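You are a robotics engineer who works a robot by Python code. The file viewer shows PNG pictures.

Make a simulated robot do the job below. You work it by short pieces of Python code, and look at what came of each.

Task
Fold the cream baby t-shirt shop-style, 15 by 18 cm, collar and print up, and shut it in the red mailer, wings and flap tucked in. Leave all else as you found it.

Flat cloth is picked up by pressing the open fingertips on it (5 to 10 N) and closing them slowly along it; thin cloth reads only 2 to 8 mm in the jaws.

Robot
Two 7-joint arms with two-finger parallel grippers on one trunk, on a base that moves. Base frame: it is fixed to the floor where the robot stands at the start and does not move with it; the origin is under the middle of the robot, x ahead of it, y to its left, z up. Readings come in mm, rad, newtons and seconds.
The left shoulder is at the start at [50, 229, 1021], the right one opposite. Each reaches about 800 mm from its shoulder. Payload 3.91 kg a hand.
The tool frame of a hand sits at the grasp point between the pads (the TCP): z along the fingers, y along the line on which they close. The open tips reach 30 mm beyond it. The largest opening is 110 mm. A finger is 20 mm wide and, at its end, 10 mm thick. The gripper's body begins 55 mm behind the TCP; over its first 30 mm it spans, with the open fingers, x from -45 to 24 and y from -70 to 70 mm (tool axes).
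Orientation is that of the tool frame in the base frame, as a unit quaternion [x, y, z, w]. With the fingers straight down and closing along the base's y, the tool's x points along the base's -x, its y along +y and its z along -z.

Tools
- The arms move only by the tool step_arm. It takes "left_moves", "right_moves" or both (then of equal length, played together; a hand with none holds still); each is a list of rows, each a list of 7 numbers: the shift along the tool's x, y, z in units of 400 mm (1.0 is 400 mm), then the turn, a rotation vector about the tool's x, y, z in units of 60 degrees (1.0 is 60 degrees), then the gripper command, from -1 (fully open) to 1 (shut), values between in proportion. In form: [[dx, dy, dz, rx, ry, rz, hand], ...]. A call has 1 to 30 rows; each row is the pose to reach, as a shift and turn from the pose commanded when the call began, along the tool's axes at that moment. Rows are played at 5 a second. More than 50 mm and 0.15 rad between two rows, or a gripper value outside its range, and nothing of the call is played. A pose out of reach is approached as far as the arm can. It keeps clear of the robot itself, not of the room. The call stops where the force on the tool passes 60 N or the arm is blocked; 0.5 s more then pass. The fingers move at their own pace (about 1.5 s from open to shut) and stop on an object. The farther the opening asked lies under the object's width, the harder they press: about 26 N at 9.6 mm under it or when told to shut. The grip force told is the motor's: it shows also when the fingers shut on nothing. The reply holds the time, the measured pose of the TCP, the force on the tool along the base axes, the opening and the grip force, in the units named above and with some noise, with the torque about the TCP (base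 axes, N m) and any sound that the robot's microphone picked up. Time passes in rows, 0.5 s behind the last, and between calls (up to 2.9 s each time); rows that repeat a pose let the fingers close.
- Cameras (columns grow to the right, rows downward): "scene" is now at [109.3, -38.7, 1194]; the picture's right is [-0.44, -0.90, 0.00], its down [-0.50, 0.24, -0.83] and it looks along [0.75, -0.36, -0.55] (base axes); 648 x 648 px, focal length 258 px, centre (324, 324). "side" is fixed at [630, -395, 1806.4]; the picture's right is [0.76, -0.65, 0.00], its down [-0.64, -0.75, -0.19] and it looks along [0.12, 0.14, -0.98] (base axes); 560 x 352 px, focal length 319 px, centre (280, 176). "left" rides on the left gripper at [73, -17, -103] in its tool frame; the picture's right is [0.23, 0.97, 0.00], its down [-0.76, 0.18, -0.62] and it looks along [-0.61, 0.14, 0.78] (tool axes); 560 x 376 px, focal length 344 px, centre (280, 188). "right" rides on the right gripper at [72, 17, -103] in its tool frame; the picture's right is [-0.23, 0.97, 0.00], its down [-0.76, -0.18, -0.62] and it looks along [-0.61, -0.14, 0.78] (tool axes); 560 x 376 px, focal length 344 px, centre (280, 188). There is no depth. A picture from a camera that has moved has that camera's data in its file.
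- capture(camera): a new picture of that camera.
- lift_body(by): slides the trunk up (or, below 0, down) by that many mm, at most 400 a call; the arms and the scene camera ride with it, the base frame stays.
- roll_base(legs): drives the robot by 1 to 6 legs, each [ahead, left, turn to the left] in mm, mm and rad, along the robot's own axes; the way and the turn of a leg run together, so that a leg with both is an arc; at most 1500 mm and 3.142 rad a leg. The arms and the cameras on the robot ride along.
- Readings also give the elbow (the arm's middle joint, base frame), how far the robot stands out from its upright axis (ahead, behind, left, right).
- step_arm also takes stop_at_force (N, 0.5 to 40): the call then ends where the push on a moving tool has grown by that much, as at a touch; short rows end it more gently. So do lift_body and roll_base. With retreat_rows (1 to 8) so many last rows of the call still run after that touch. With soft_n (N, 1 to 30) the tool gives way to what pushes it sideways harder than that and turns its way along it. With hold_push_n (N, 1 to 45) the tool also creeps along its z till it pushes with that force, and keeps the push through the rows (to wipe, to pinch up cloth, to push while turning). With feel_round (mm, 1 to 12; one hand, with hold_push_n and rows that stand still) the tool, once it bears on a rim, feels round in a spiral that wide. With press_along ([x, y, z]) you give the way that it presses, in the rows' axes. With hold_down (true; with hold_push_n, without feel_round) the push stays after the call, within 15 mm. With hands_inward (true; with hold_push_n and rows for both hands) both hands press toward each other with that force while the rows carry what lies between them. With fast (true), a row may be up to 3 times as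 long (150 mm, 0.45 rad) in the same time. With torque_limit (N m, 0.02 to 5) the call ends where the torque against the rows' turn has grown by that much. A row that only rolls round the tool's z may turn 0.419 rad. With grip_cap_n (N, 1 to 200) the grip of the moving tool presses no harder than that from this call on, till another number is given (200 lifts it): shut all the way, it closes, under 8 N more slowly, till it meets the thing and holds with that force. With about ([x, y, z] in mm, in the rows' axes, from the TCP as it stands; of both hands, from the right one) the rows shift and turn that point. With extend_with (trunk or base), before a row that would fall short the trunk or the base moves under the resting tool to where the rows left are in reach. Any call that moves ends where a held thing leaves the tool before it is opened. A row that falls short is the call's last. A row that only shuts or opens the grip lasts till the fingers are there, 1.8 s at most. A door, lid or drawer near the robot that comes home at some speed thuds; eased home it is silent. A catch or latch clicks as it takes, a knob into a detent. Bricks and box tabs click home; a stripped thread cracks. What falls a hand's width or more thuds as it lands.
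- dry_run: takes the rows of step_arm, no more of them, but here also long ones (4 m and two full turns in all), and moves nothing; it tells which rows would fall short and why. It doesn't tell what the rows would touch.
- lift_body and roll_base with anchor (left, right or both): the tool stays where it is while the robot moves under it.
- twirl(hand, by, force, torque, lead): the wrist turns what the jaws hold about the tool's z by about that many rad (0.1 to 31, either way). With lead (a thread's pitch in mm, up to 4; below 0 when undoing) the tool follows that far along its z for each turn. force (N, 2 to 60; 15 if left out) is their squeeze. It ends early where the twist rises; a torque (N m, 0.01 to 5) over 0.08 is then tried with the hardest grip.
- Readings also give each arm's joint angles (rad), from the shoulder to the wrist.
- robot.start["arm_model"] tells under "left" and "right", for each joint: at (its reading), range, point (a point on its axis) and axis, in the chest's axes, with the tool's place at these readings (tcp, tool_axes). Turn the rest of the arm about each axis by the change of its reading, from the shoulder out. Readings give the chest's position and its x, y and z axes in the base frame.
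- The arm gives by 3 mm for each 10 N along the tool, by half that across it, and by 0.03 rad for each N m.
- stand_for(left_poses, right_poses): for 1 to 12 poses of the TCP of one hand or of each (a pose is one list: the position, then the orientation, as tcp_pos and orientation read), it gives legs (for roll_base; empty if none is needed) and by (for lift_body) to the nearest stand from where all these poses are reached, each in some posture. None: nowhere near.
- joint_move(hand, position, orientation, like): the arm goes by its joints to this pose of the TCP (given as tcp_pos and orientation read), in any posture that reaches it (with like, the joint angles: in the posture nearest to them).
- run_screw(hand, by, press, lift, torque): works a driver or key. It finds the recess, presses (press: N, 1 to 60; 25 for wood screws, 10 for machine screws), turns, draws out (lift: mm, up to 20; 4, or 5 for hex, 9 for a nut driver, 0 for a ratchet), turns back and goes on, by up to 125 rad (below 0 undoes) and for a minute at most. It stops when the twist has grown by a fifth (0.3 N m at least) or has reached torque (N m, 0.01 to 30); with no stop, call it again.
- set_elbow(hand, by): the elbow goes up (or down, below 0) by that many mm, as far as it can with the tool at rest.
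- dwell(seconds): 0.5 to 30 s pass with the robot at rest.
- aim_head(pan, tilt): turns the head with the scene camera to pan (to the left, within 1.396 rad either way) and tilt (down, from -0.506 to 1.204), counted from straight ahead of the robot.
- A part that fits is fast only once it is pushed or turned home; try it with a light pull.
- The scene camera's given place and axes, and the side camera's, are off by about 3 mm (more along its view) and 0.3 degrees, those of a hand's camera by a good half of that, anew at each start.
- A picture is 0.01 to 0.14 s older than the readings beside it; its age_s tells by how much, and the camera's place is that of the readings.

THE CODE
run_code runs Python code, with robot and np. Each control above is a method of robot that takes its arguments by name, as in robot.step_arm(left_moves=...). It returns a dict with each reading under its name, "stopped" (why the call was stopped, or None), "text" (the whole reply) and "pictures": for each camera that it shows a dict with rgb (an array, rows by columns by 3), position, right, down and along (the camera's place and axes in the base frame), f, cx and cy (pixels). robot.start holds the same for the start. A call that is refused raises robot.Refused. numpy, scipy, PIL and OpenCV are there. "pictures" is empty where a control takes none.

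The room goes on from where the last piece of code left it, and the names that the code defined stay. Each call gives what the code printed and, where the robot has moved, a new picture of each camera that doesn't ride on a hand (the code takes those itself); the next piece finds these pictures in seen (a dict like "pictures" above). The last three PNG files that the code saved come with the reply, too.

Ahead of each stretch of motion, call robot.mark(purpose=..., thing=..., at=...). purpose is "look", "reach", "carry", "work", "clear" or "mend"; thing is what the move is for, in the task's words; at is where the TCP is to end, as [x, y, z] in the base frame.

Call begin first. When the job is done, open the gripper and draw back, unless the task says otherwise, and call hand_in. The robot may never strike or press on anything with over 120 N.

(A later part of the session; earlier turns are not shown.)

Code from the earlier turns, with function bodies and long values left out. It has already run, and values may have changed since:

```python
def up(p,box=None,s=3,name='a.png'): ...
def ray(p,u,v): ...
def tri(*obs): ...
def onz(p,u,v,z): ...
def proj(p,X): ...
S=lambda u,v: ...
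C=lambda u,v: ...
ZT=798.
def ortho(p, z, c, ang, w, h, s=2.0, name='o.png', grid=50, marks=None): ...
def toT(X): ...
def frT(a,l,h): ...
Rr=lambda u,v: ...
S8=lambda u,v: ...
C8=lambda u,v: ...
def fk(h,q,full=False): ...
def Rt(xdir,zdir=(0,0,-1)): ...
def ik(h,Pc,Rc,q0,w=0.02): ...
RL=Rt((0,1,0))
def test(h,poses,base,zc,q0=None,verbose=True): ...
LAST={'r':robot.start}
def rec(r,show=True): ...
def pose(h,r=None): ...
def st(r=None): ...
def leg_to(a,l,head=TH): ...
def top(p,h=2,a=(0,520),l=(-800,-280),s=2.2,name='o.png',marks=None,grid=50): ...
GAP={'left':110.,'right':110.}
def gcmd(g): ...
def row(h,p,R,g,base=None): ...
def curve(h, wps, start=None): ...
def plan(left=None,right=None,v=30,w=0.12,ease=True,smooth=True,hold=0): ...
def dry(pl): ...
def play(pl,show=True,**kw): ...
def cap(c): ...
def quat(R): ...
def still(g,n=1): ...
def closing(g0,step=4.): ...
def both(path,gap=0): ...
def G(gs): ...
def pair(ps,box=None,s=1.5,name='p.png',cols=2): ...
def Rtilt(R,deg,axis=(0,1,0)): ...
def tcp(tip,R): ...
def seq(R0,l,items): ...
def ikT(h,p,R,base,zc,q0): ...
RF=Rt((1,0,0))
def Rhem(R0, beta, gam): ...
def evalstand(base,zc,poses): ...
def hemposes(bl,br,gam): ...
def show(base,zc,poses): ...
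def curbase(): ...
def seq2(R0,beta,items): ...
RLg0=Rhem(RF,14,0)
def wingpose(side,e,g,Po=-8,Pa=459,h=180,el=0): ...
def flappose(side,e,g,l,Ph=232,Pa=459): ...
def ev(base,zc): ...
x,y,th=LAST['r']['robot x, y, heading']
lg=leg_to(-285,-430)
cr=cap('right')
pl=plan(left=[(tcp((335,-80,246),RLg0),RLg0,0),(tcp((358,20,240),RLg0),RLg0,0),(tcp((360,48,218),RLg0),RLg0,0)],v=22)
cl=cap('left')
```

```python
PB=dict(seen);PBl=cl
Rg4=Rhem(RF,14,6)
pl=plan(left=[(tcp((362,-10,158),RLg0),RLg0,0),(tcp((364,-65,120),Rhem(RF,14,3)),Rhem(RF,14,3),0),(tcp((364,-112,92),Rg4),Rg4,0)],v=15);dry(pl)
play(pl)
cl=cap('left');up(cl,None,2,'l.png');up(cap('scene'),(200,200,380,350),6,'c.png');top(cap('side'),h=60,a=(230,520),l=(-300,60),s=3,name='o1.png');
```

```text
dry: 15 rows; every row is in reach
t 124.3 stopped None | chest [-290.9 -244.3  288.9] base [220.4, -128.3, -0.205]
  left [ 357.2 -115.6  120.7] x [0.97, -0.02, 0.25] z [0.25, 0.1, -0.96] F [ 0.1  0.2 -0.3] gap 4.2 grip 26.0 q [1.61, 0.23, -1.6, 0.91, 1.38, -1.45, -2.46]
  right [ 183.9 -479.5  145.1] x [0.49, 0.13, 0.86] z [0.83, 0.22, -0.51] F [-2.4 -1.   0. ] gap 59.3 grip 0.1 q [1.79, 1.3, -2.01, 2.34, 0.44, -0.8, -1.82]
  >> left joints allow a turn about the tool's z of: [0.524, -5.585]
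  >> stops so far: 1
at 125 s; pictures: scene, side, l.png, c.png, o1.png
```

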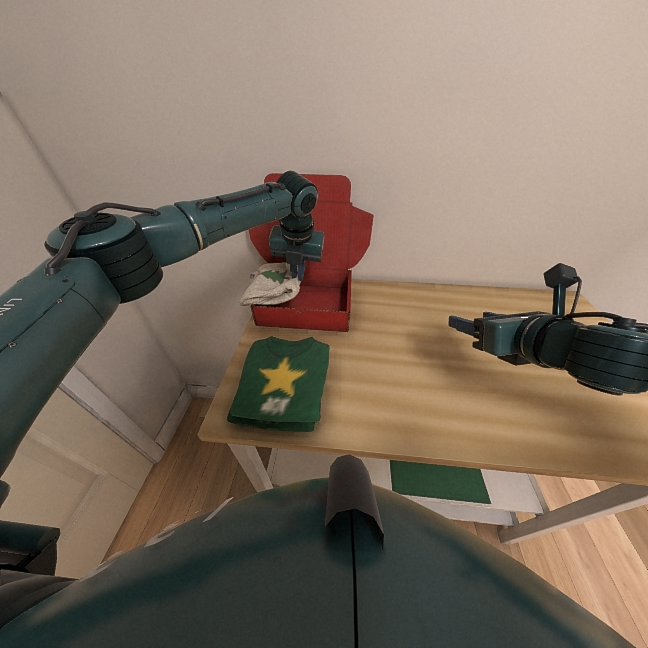

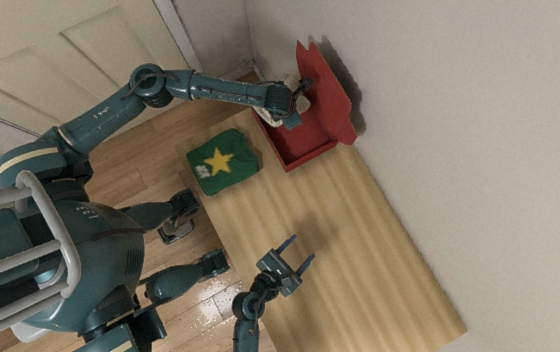

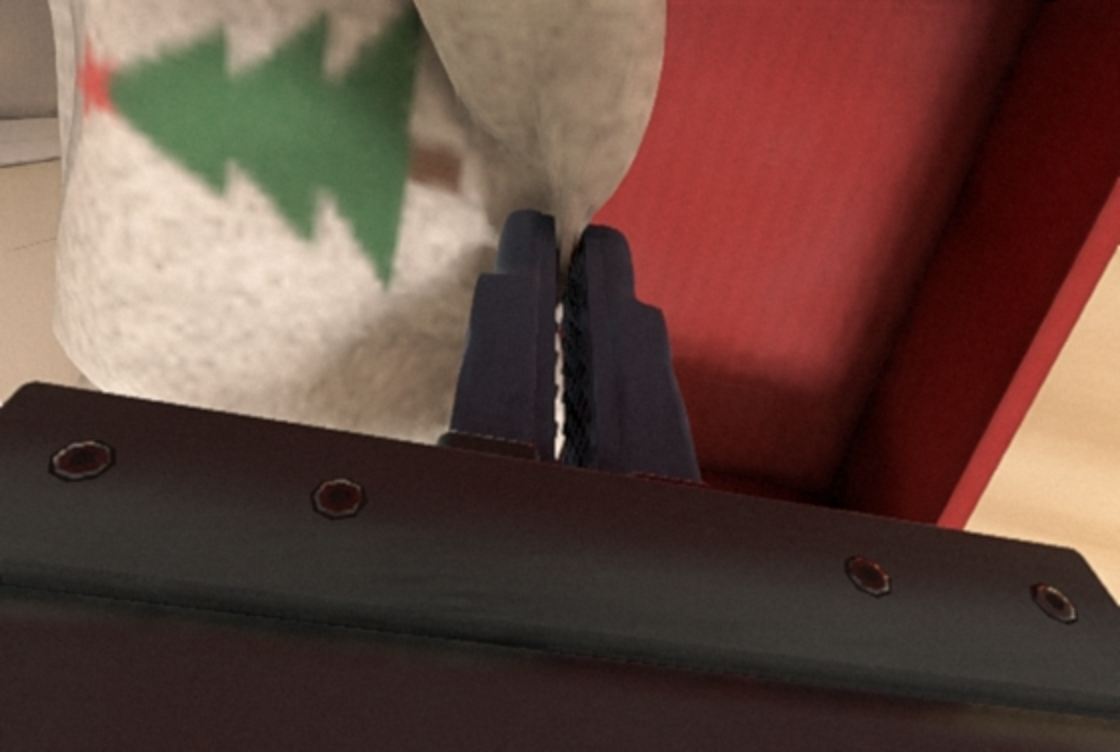

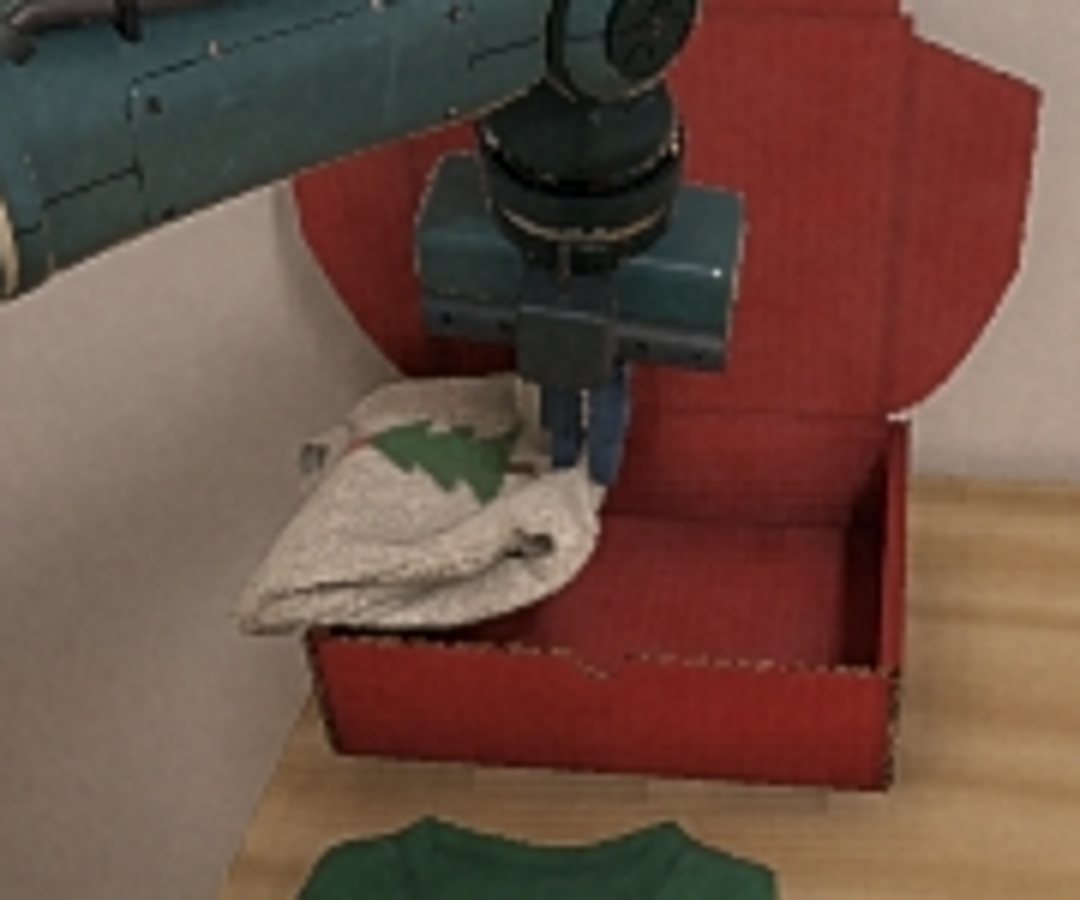

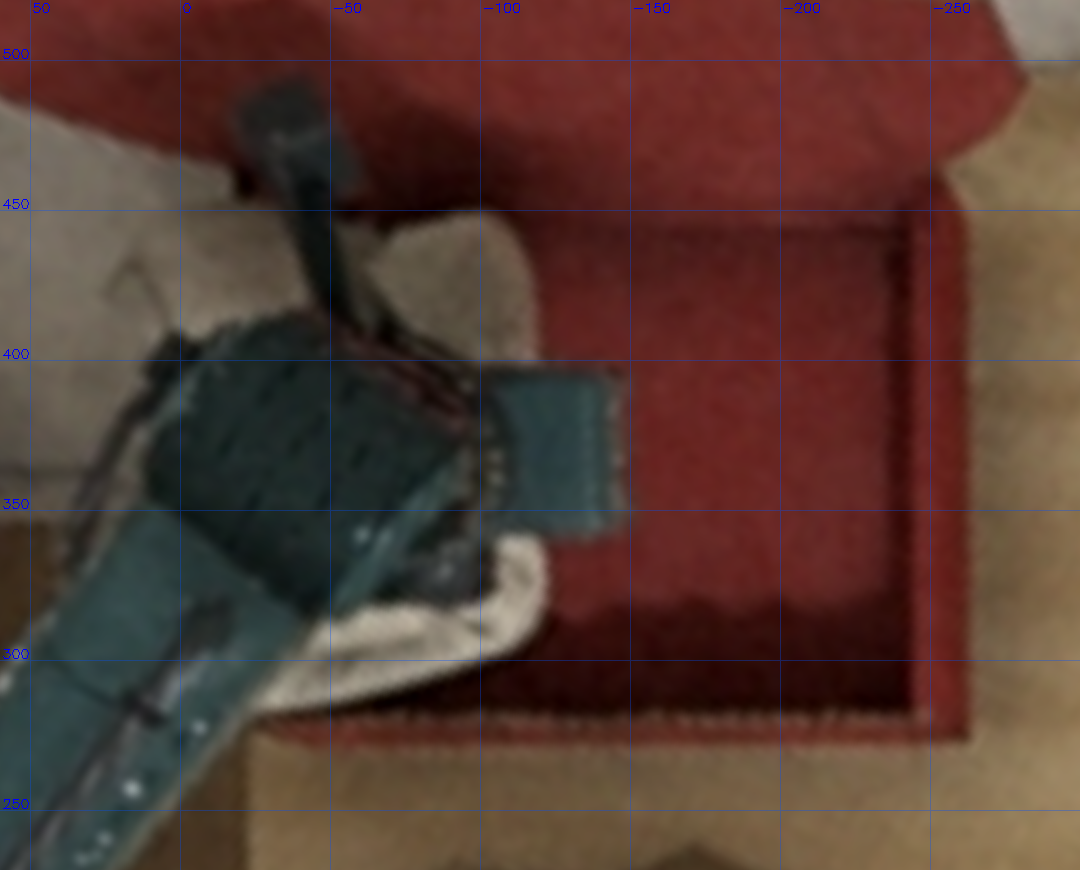

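```python
Rg5=Rhem(RF,15,7)
pl=plan(left=[(tcp((370,-150,72),Rg5),Rg5,0),(tcp((372,-180,48),Rg5),Rg5,0),(tcp((371,-194,26),Rg5),Rg5,0)],v=13);r=dry(pl)
if 'every row is in reach' in r['text']:
    play(pl)
    cl=cap('left');up(cl,None,2,'l.png');up(cap('scene'),(230,220,380,350),7,'c.png');top(cap('side'),h=25,a=(250,500),l=(-280,20),s=3.5,name='o1.png');
```

```text
dry: 11 rows; every row is in reach
t 127.2 stopped None | chest [-290.9 -244.3  288.9] base [220.4, -128.3, -0.205]
  left [ 363.1 -197.2   54.8] x [0.97, -0.03, 0.25] z [0.26, 0.12, -0.96] F [ 0.1  0.2 -0.1] gap 4.2 grip 25.8 q [1.49, -0.06, -1.62, 0.6, 1.31, -1.36, -2.46]
  right [ 183.9 -479.5  145.2] x [0.49, 0.13, 0.86] z [0.83, 0.22, -0.51] F [-2.2 -1.   0.1] gap 59.3 grip 0.1 q [1.79, 1.3, -2.01, 2.34, 0.44, -0.8, -1.82]
  >> left joints allow a turn about the tool's z of: [0.524, -5.411]
  >> stops so far: 1
at 127 s; pictures: scene, side, l.png, c.png, o1.png
```

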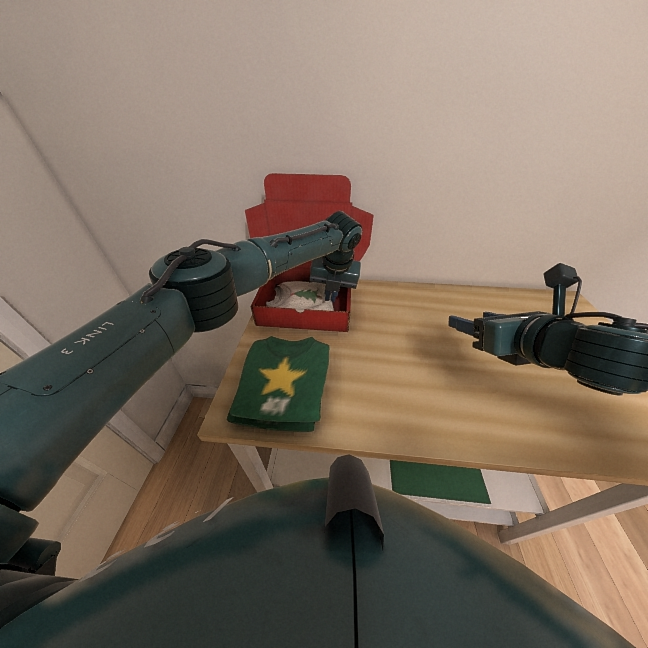

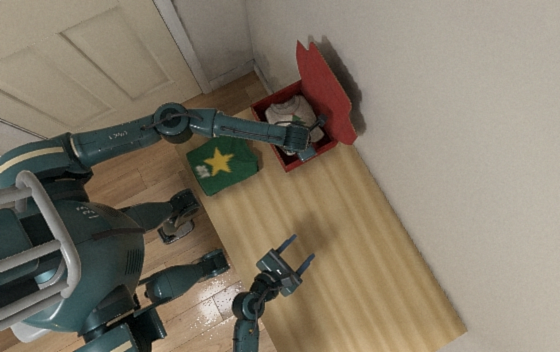

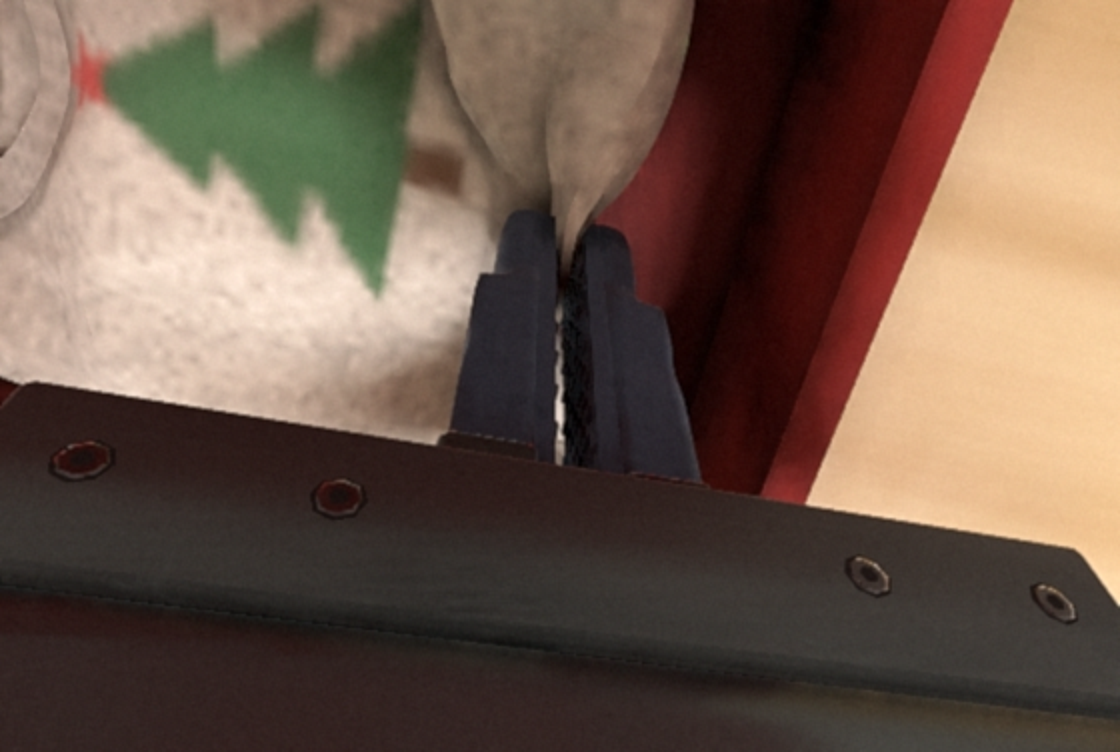

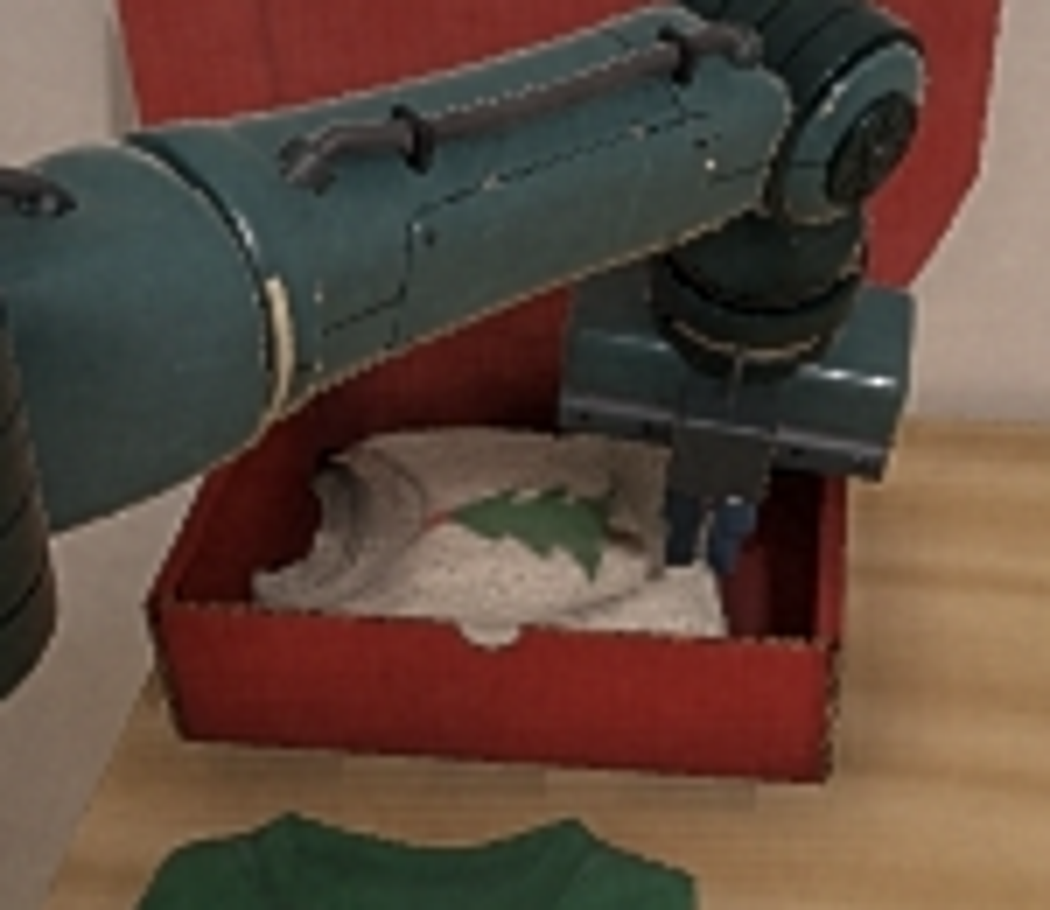

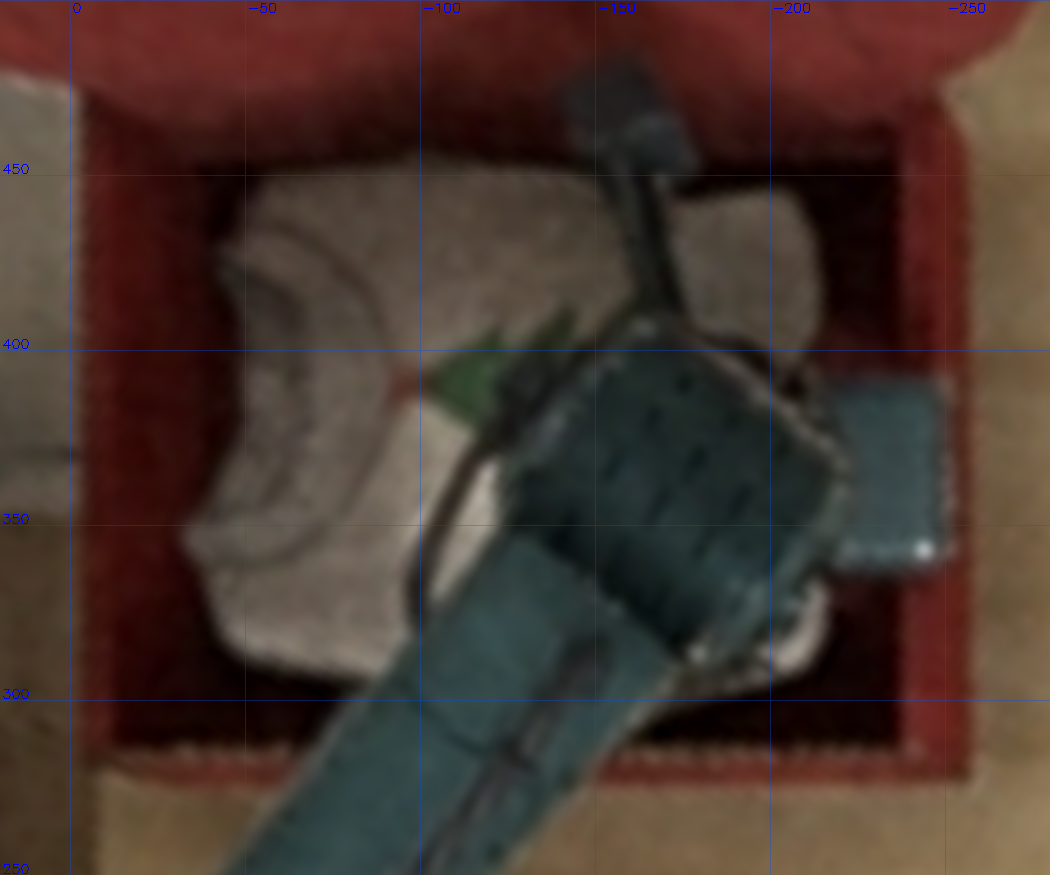

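```python
robot.mark(purpose='clear',thing='folded t-shirt',at=frT(330,-150,190).tolist())
it=[(371,-195,24,6,0),(371,-196,23,4,12),(371,-200,23,0,16),(371,-206,24,-5,16),(371,-212,27,-10,16),(371,-216,35,-14,16),(371,-217,50,-16,16),(370,-214,72,-16,18),(364,-200,100,-14,24),(352,-175,128,-12,32),(338,-145,150,-10,40),(328,-125,160,-9,44)]
pl={'left':seq2(RF,15,it)};r=dry(pl)
play(pl)
cl=cap('left');up(cl,None,2,'l.png');up(cap('scene'),(230,220,380,350),7,'c.png');top(cap('side'),h=25,a=(250,500),l=(-280,20),s=3.5,name='o1.png');
```

```text
dry: 12 rows; every row is in reach
t 130.2 stopped None | chest [-290.9 -244.3  289.4] base [220.4, -128.3, -0.205]
  left [ 319.9 -120.4  188.6] x [0.97, 0.04, 0.25] z [0.26, -0.15, -0.95] F [ 0.3  0.1 -0.3] gap 43.3 grip 0.2 q [1.66, 0.44, -1.44, 1.21, 1.51, -1.46, -2.35]
  right [ 183.9 -479.7  145.2] x [0.49, 0.13, 0.86] z [0.83, 0.22, -0.51] F [-2.  -1.2 -0.1] gap 59.3 grip 0.1 q [1.79, 1.3, -2.01, 2.34, 0.44, -0.8, -1.82]
  >> left joints allow a turn about the tool's z of: [0.524, -5.411]
  >> stops so far: 1
at 130 s; pictures: scene, side, l.png, c.png, o1.png
```

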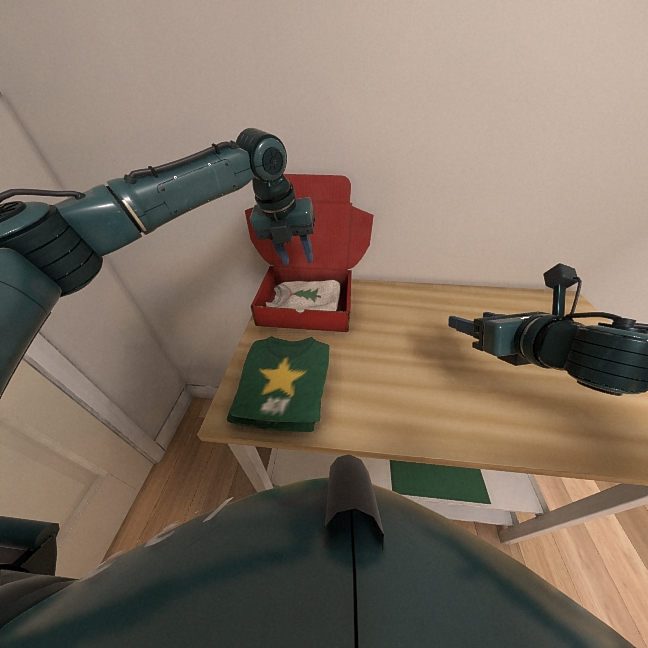

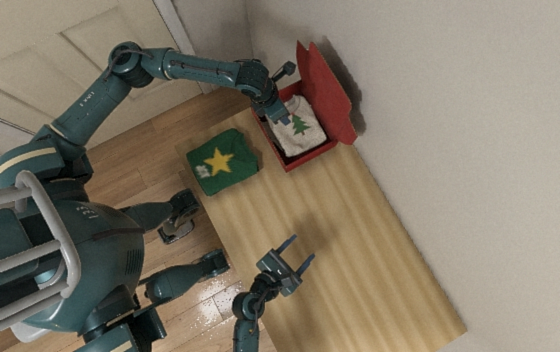

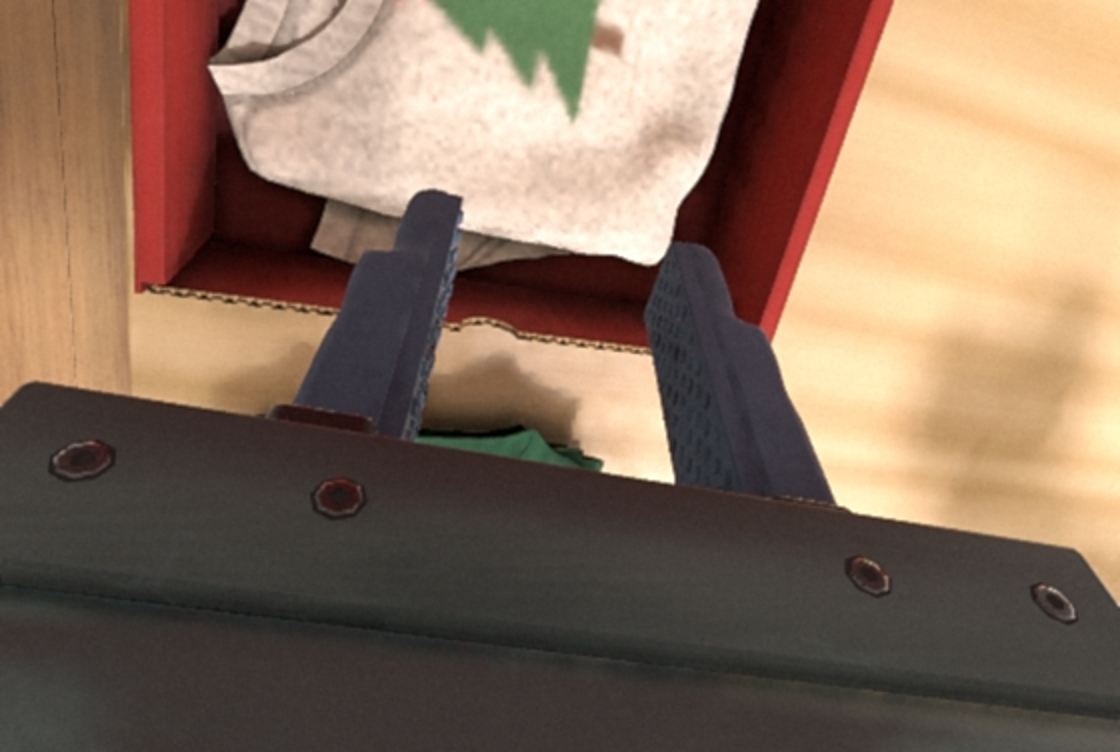

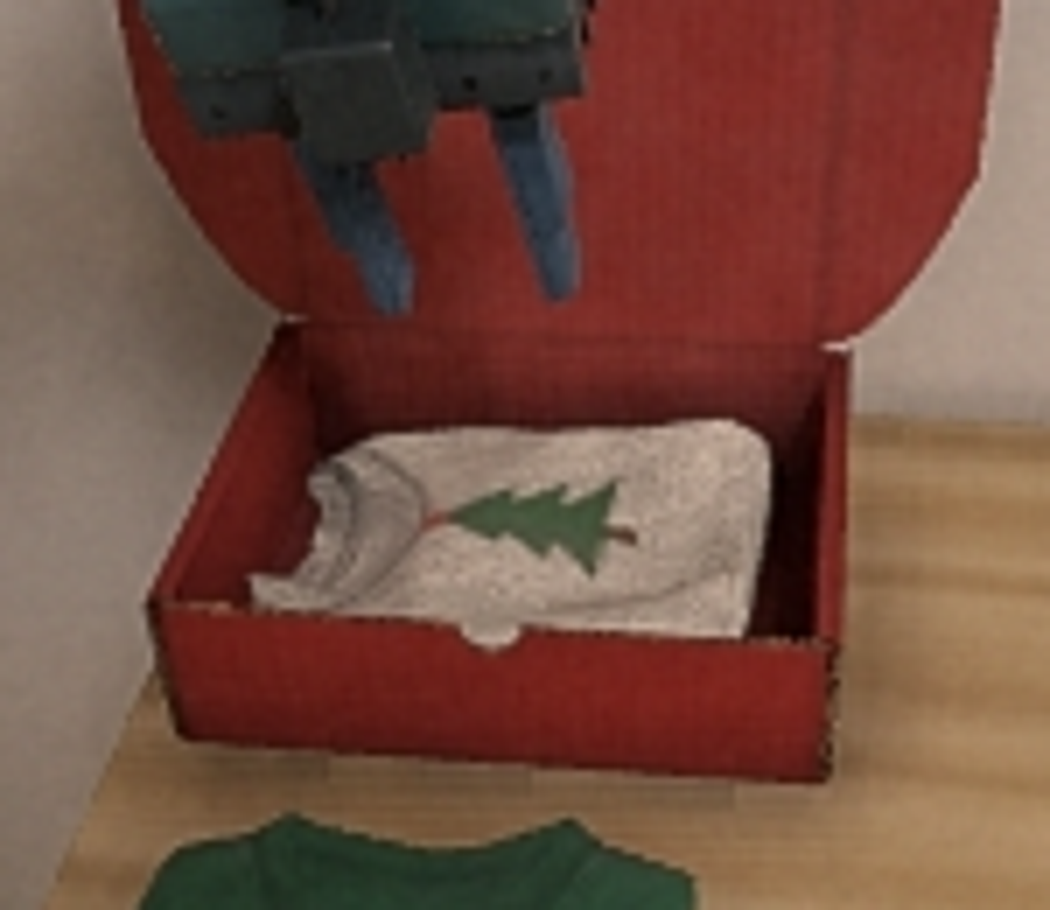

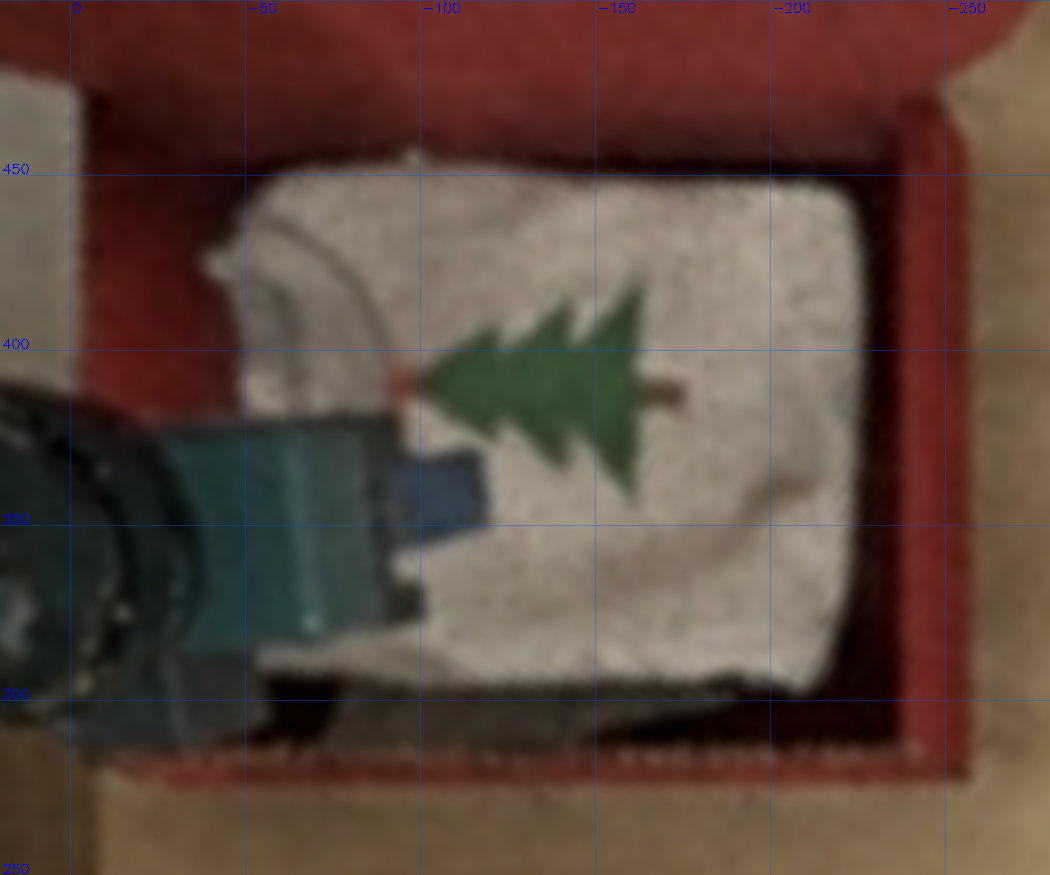

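```python
top(cl,h=12,a=(240,400),l=(-260,0),s=4.5,name='o1.png',grid=20)
top(cl,h=30,a=(240,400),l=(-260,0),s=4.5,name='o2.png',grid=20)
sd=seen['side'];im=np.clip((np.asarray(sd['rgb'])/255.)**0.6*255,0,255).astype(np.uint8);sd2=dict(sd,rgb=im)
top(sd2,h=10,a=(250,500),l=(-280,20),s=3.5,name='o3.png',grid=20)
print('floor corner FL',toT(onz(cl,213/2,238/2,ZT+6)),'rim FL in',toT(onz(cl,165/2,288/2,ZT+66)),'hem corner',toT(onz(cl,312/2,247/2,ZT+12)))
```

```text
floor corner FL [275. -23.   6.] rim FL in [273.5 -21.6  66. ] hem corner [279.6 -61.3  12. ]
at 130 s; pictures: o1.png, o2.png, o3.png
```

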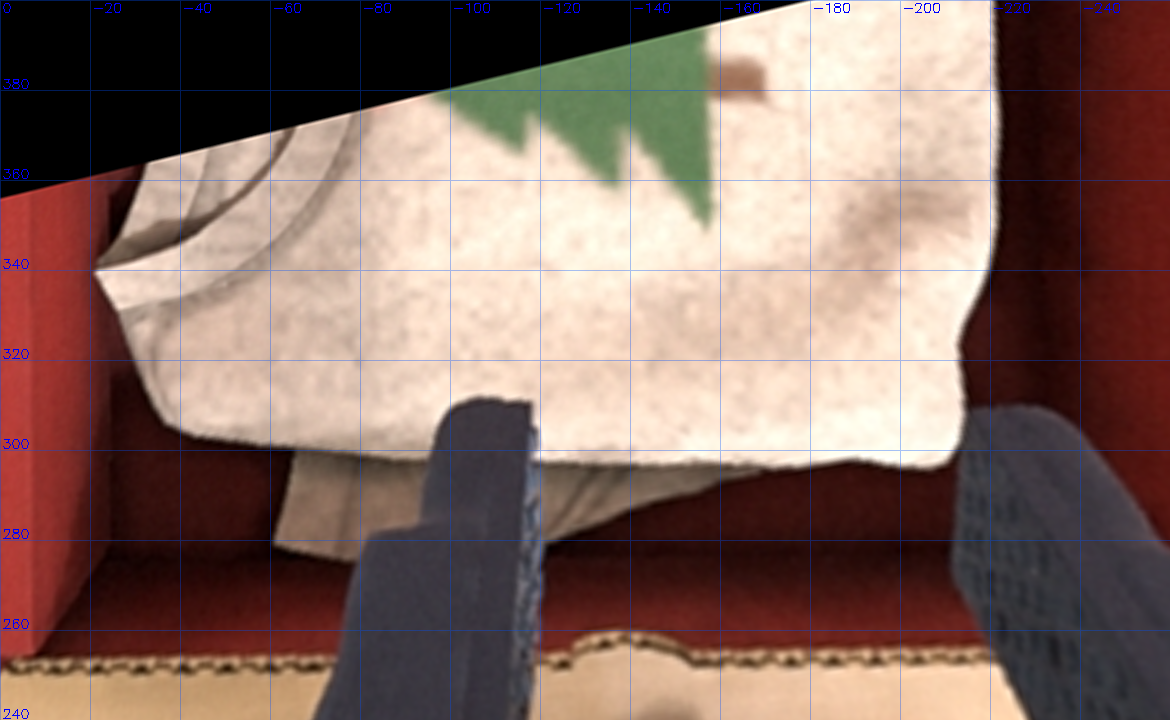

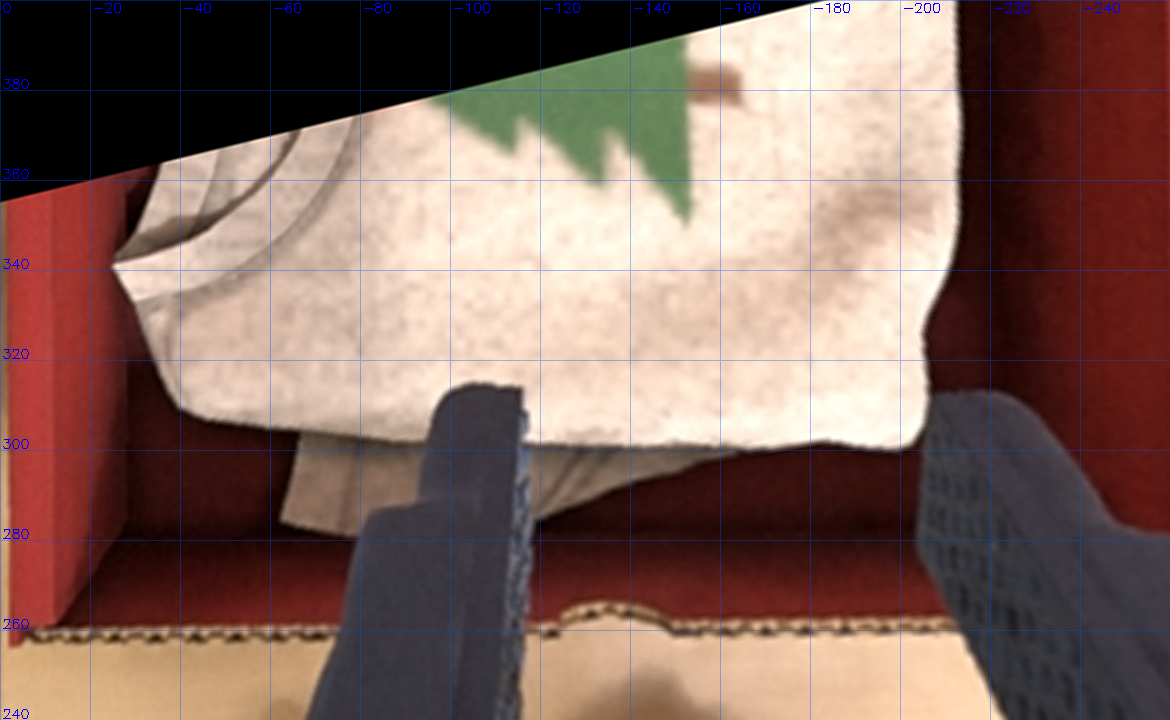

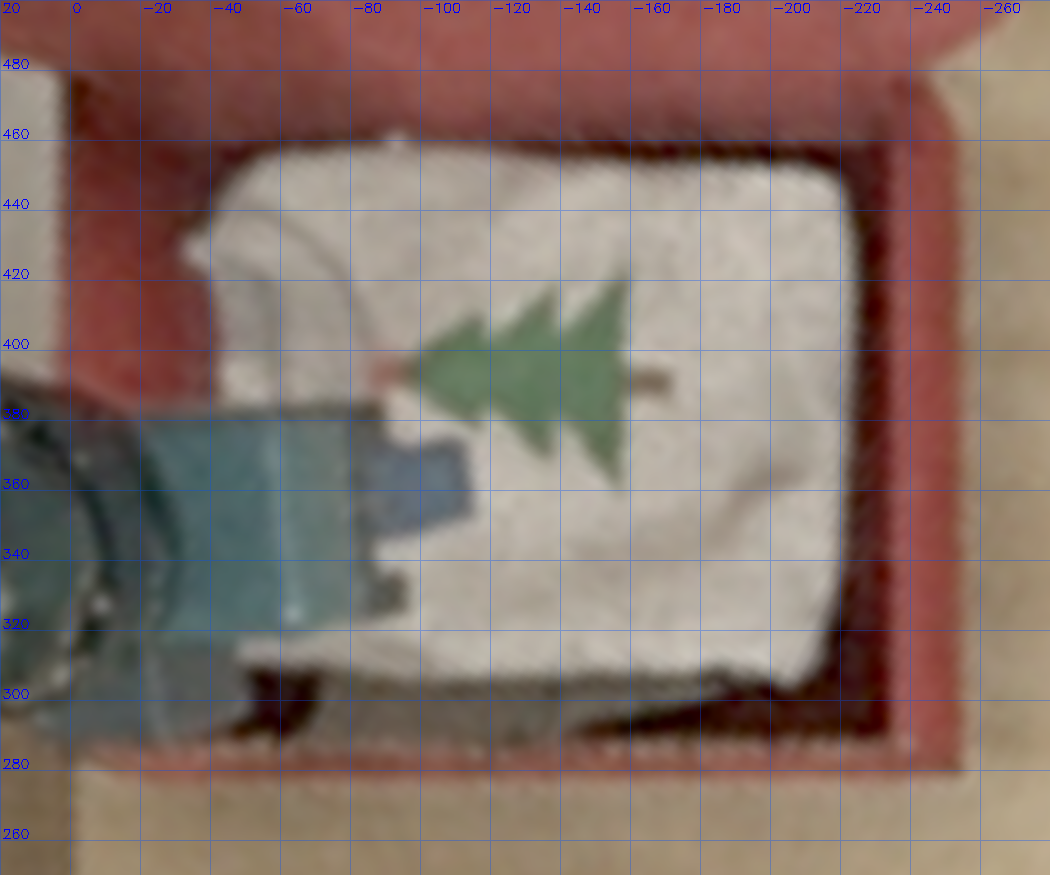

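```python
print('print height',toT(tri((seen['scene'],230+636/7,220+535/7),(cl,622/2,40/2))[0]))
robot.mark(purpose='mend',thing='folded t-shirt hem corner',at=frT(283,-85,38).tolist())
pl=plan(left=[((269.5,-85,112),RL,16)],v=25,w=0.138);dry(pl);play(pl)
cl=cap('left');up(cl,None,2,'l.png');top(cl,h=66,a=(220,400),l=(-200,0),s=5,name='o1.png',grid=10);top(cl,h=12,a=(220,460),l=(-220,0),s=4.5,name='o2.png',grid=20);
```

```text
print height [ 383.2 -168.5   22.8]
dry: 14 rows; every row is in reach
t 133.5 stopped None | chest [-290.9 -244.2  289.2] base [220.4, -128.3, -0.205]
  left [270.  -84.7 111.5] x [0.0, 1.0, 0.0] z [0.0, 0.0, -1.0] F [ 0.  -0.2 -0.2] gap 15.2 grip 0.0 q [1.56, 0.48, -1.51, 1.26, 1.54, -1.62, -0.79]
  right [ 183.9 -479.6  145.2] x [0.49, 0.13, 0.86] z [0.83, 0.22, -0.51] F [-2.  -1.3 -0.2] gap 59.3 grip 0.1 q [1.79, 1.3, -2.01, 2.34, 0.44, -0.8, -1.82]
  >> left joints allow a turn about the tool's z of: [2.094, -3.665]
  >> stops so far: 1
at 134 s; pictures: scene, side, l.png, o1.png, o2.png
```

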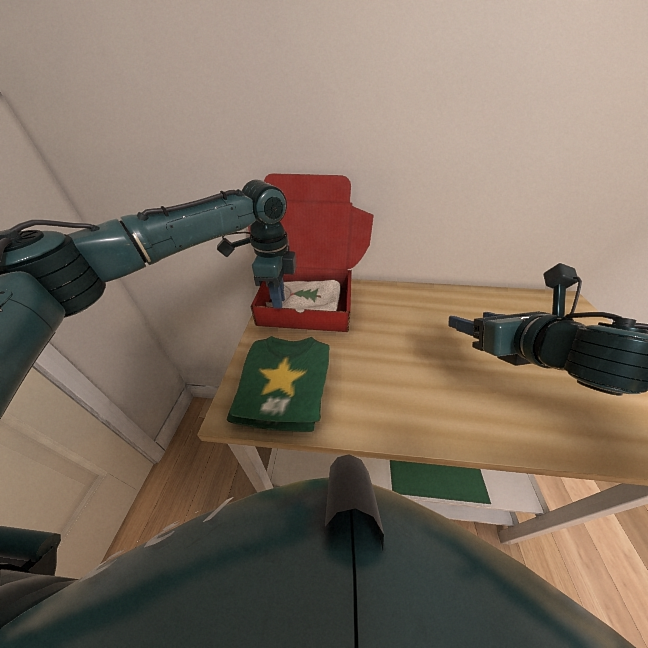

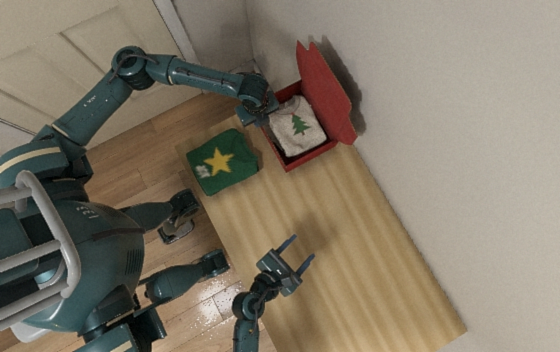

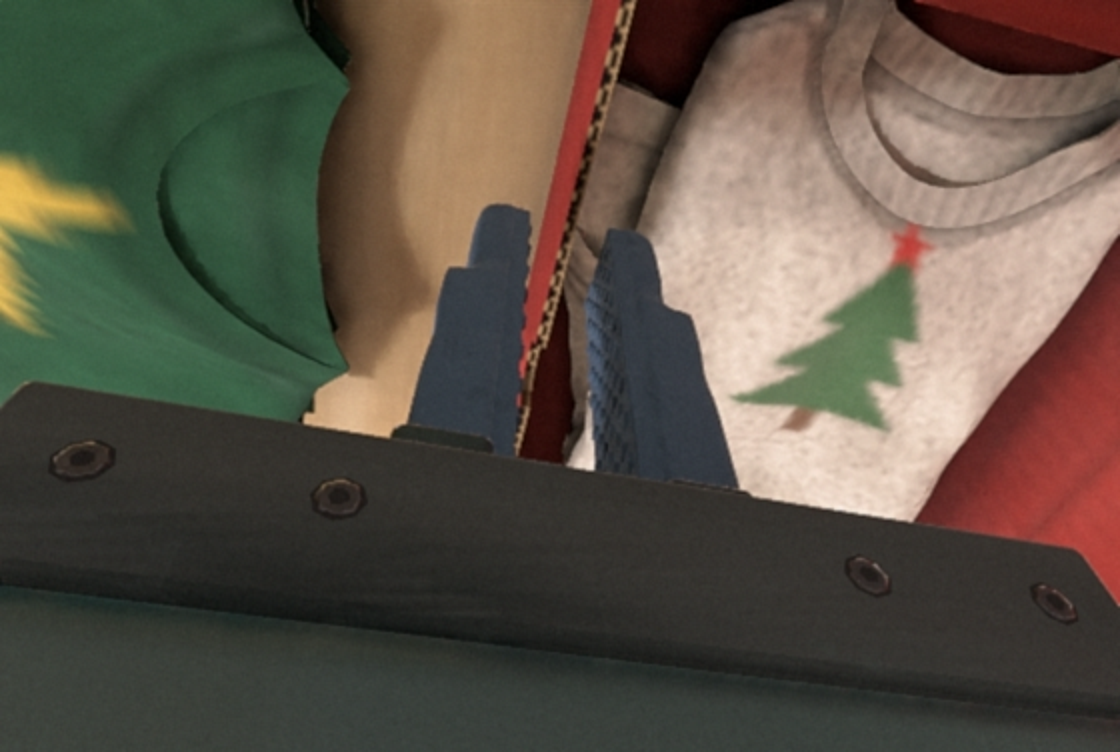

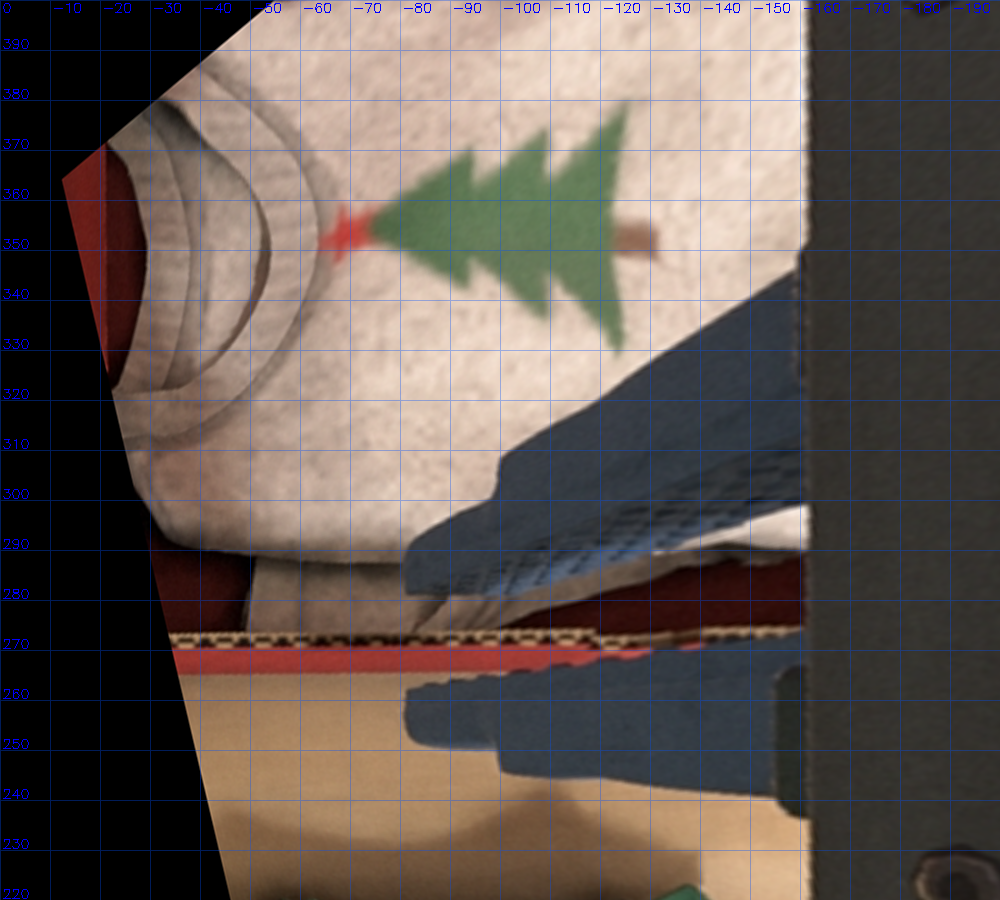

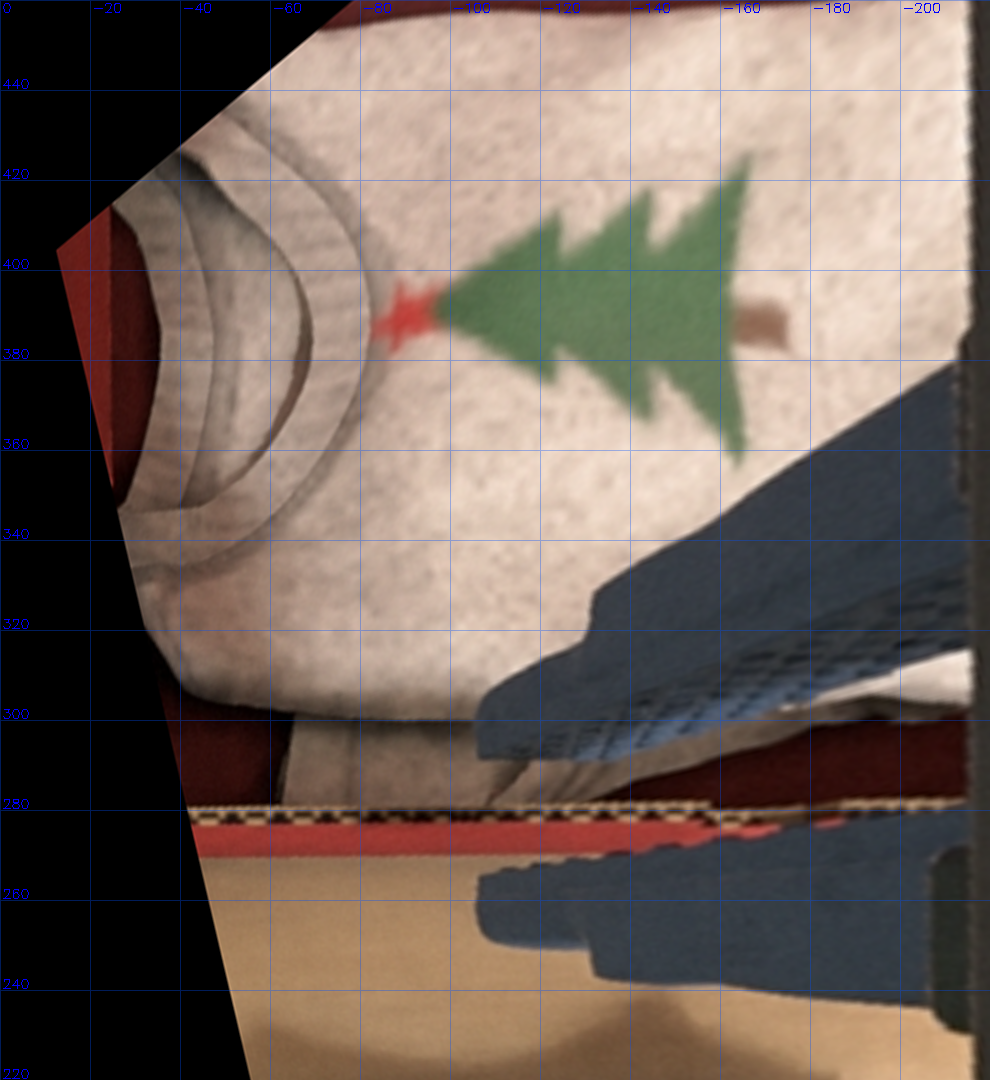

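```python
play(plan(left=[((269,-86,44),RL,15.2)],v=16),stop_at_force=4)
rec(robot.step_arm(left_moves=still(15.2,5),hold_push_n=3))
c0=cap('left')
p0,R0=pose('left')
rows=[row('left',p0+[(g-15.2)/2,0,0],R0,g) for g in (19,23,27,31,35,39,41)]
rec(robot.step_arm(left_moves=rows,hold_push_n=2.5));GAP['left']=41.
cl=cap('left');pair([c0,cl],(130,0,450,240),2.2)
```

```text
t 136.7 stopped None | chest [-290.9 -244.   290.3] base [220.4, -128.3, -0.205]
  left [269.4 -85.7  45. ] x [0.0, 1.0, 0.0] z [0.0, 0.0, -1.0] F [0. 0. 0.] gap 15.2 grip 0.0 q [1.46, 0.47, -1.56, 1.25, 1.48, -1.5, -0.8]
  right [ 183.9 -479.5  145.2] x [0.49, 0.13, 0.86] z [0.83, 0.22, -0.51] F [-2.1 -1.3  0.1] gap 59.3 grip 0.0 q [1.79, 1.3, -2.01, 2.34, 0.43, -0.79, -1.82]
  >> left joints allow a turn about the tool's z of: [2.094, -3.84]
  >> stops so far: 1
t 138.0 stopped None | chest [-290.9 -244.   290.3] base [220.4, -128.3, -0.205]
  left [268.3 -85.7  38.1] x [0.0, 1.0, 0.0] z [-0.0, 0.0, -1.0] F [0.  0.  0.1] gap 15.2 grip 0.0 q [1.44, 0.47, -1.56, 1.25, 1.48, -1.49, -0.8]
  right [ 183.9 -479.5  145.2] x [0.49, 0.13, 0.86] z [0.83, 0.22, -0.51] F [-1.9 -1.2 -0.1] gap 59.3 grip 0.1 q [1.79, 1.3, -2.01, 2.34, 0.43, -0.79, -1.82]
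  >> left joints allow a turn about the tool's z of: [2.094, -3.84]
  >> stops so far: 1
t 140.0 stopped None | chest [-291.1 -244.   290.3] base [220.4, -128.3, -0.205]
  left [281.1 -86.2  36.8] x [-0.0, 1.0, 0.0] z [0.0, 0.0, -1.0] F [-0.5  0.2  2. ] gap 42.2 grip 0.1 q [1.44, 0.44, -1.56, 1.17, 1.48, -1.48, -0.84]
  right [ 183.7 -479.5  145.3] x [0.49, 0.13, 0.86] z [0.83, 0.22, -0.51] F [-2.  -1.  -0.1] gap 59.3 grip 0.1 q [1.79, 1.3, -2.01, 2.34, 0.43, -0.79, -1.82]
  >> left joints allow a turn about the tool's z of: [2.094, -3.84]
  >> stops so far: 1
at 140 s; pictures: scene, side, p.png
```

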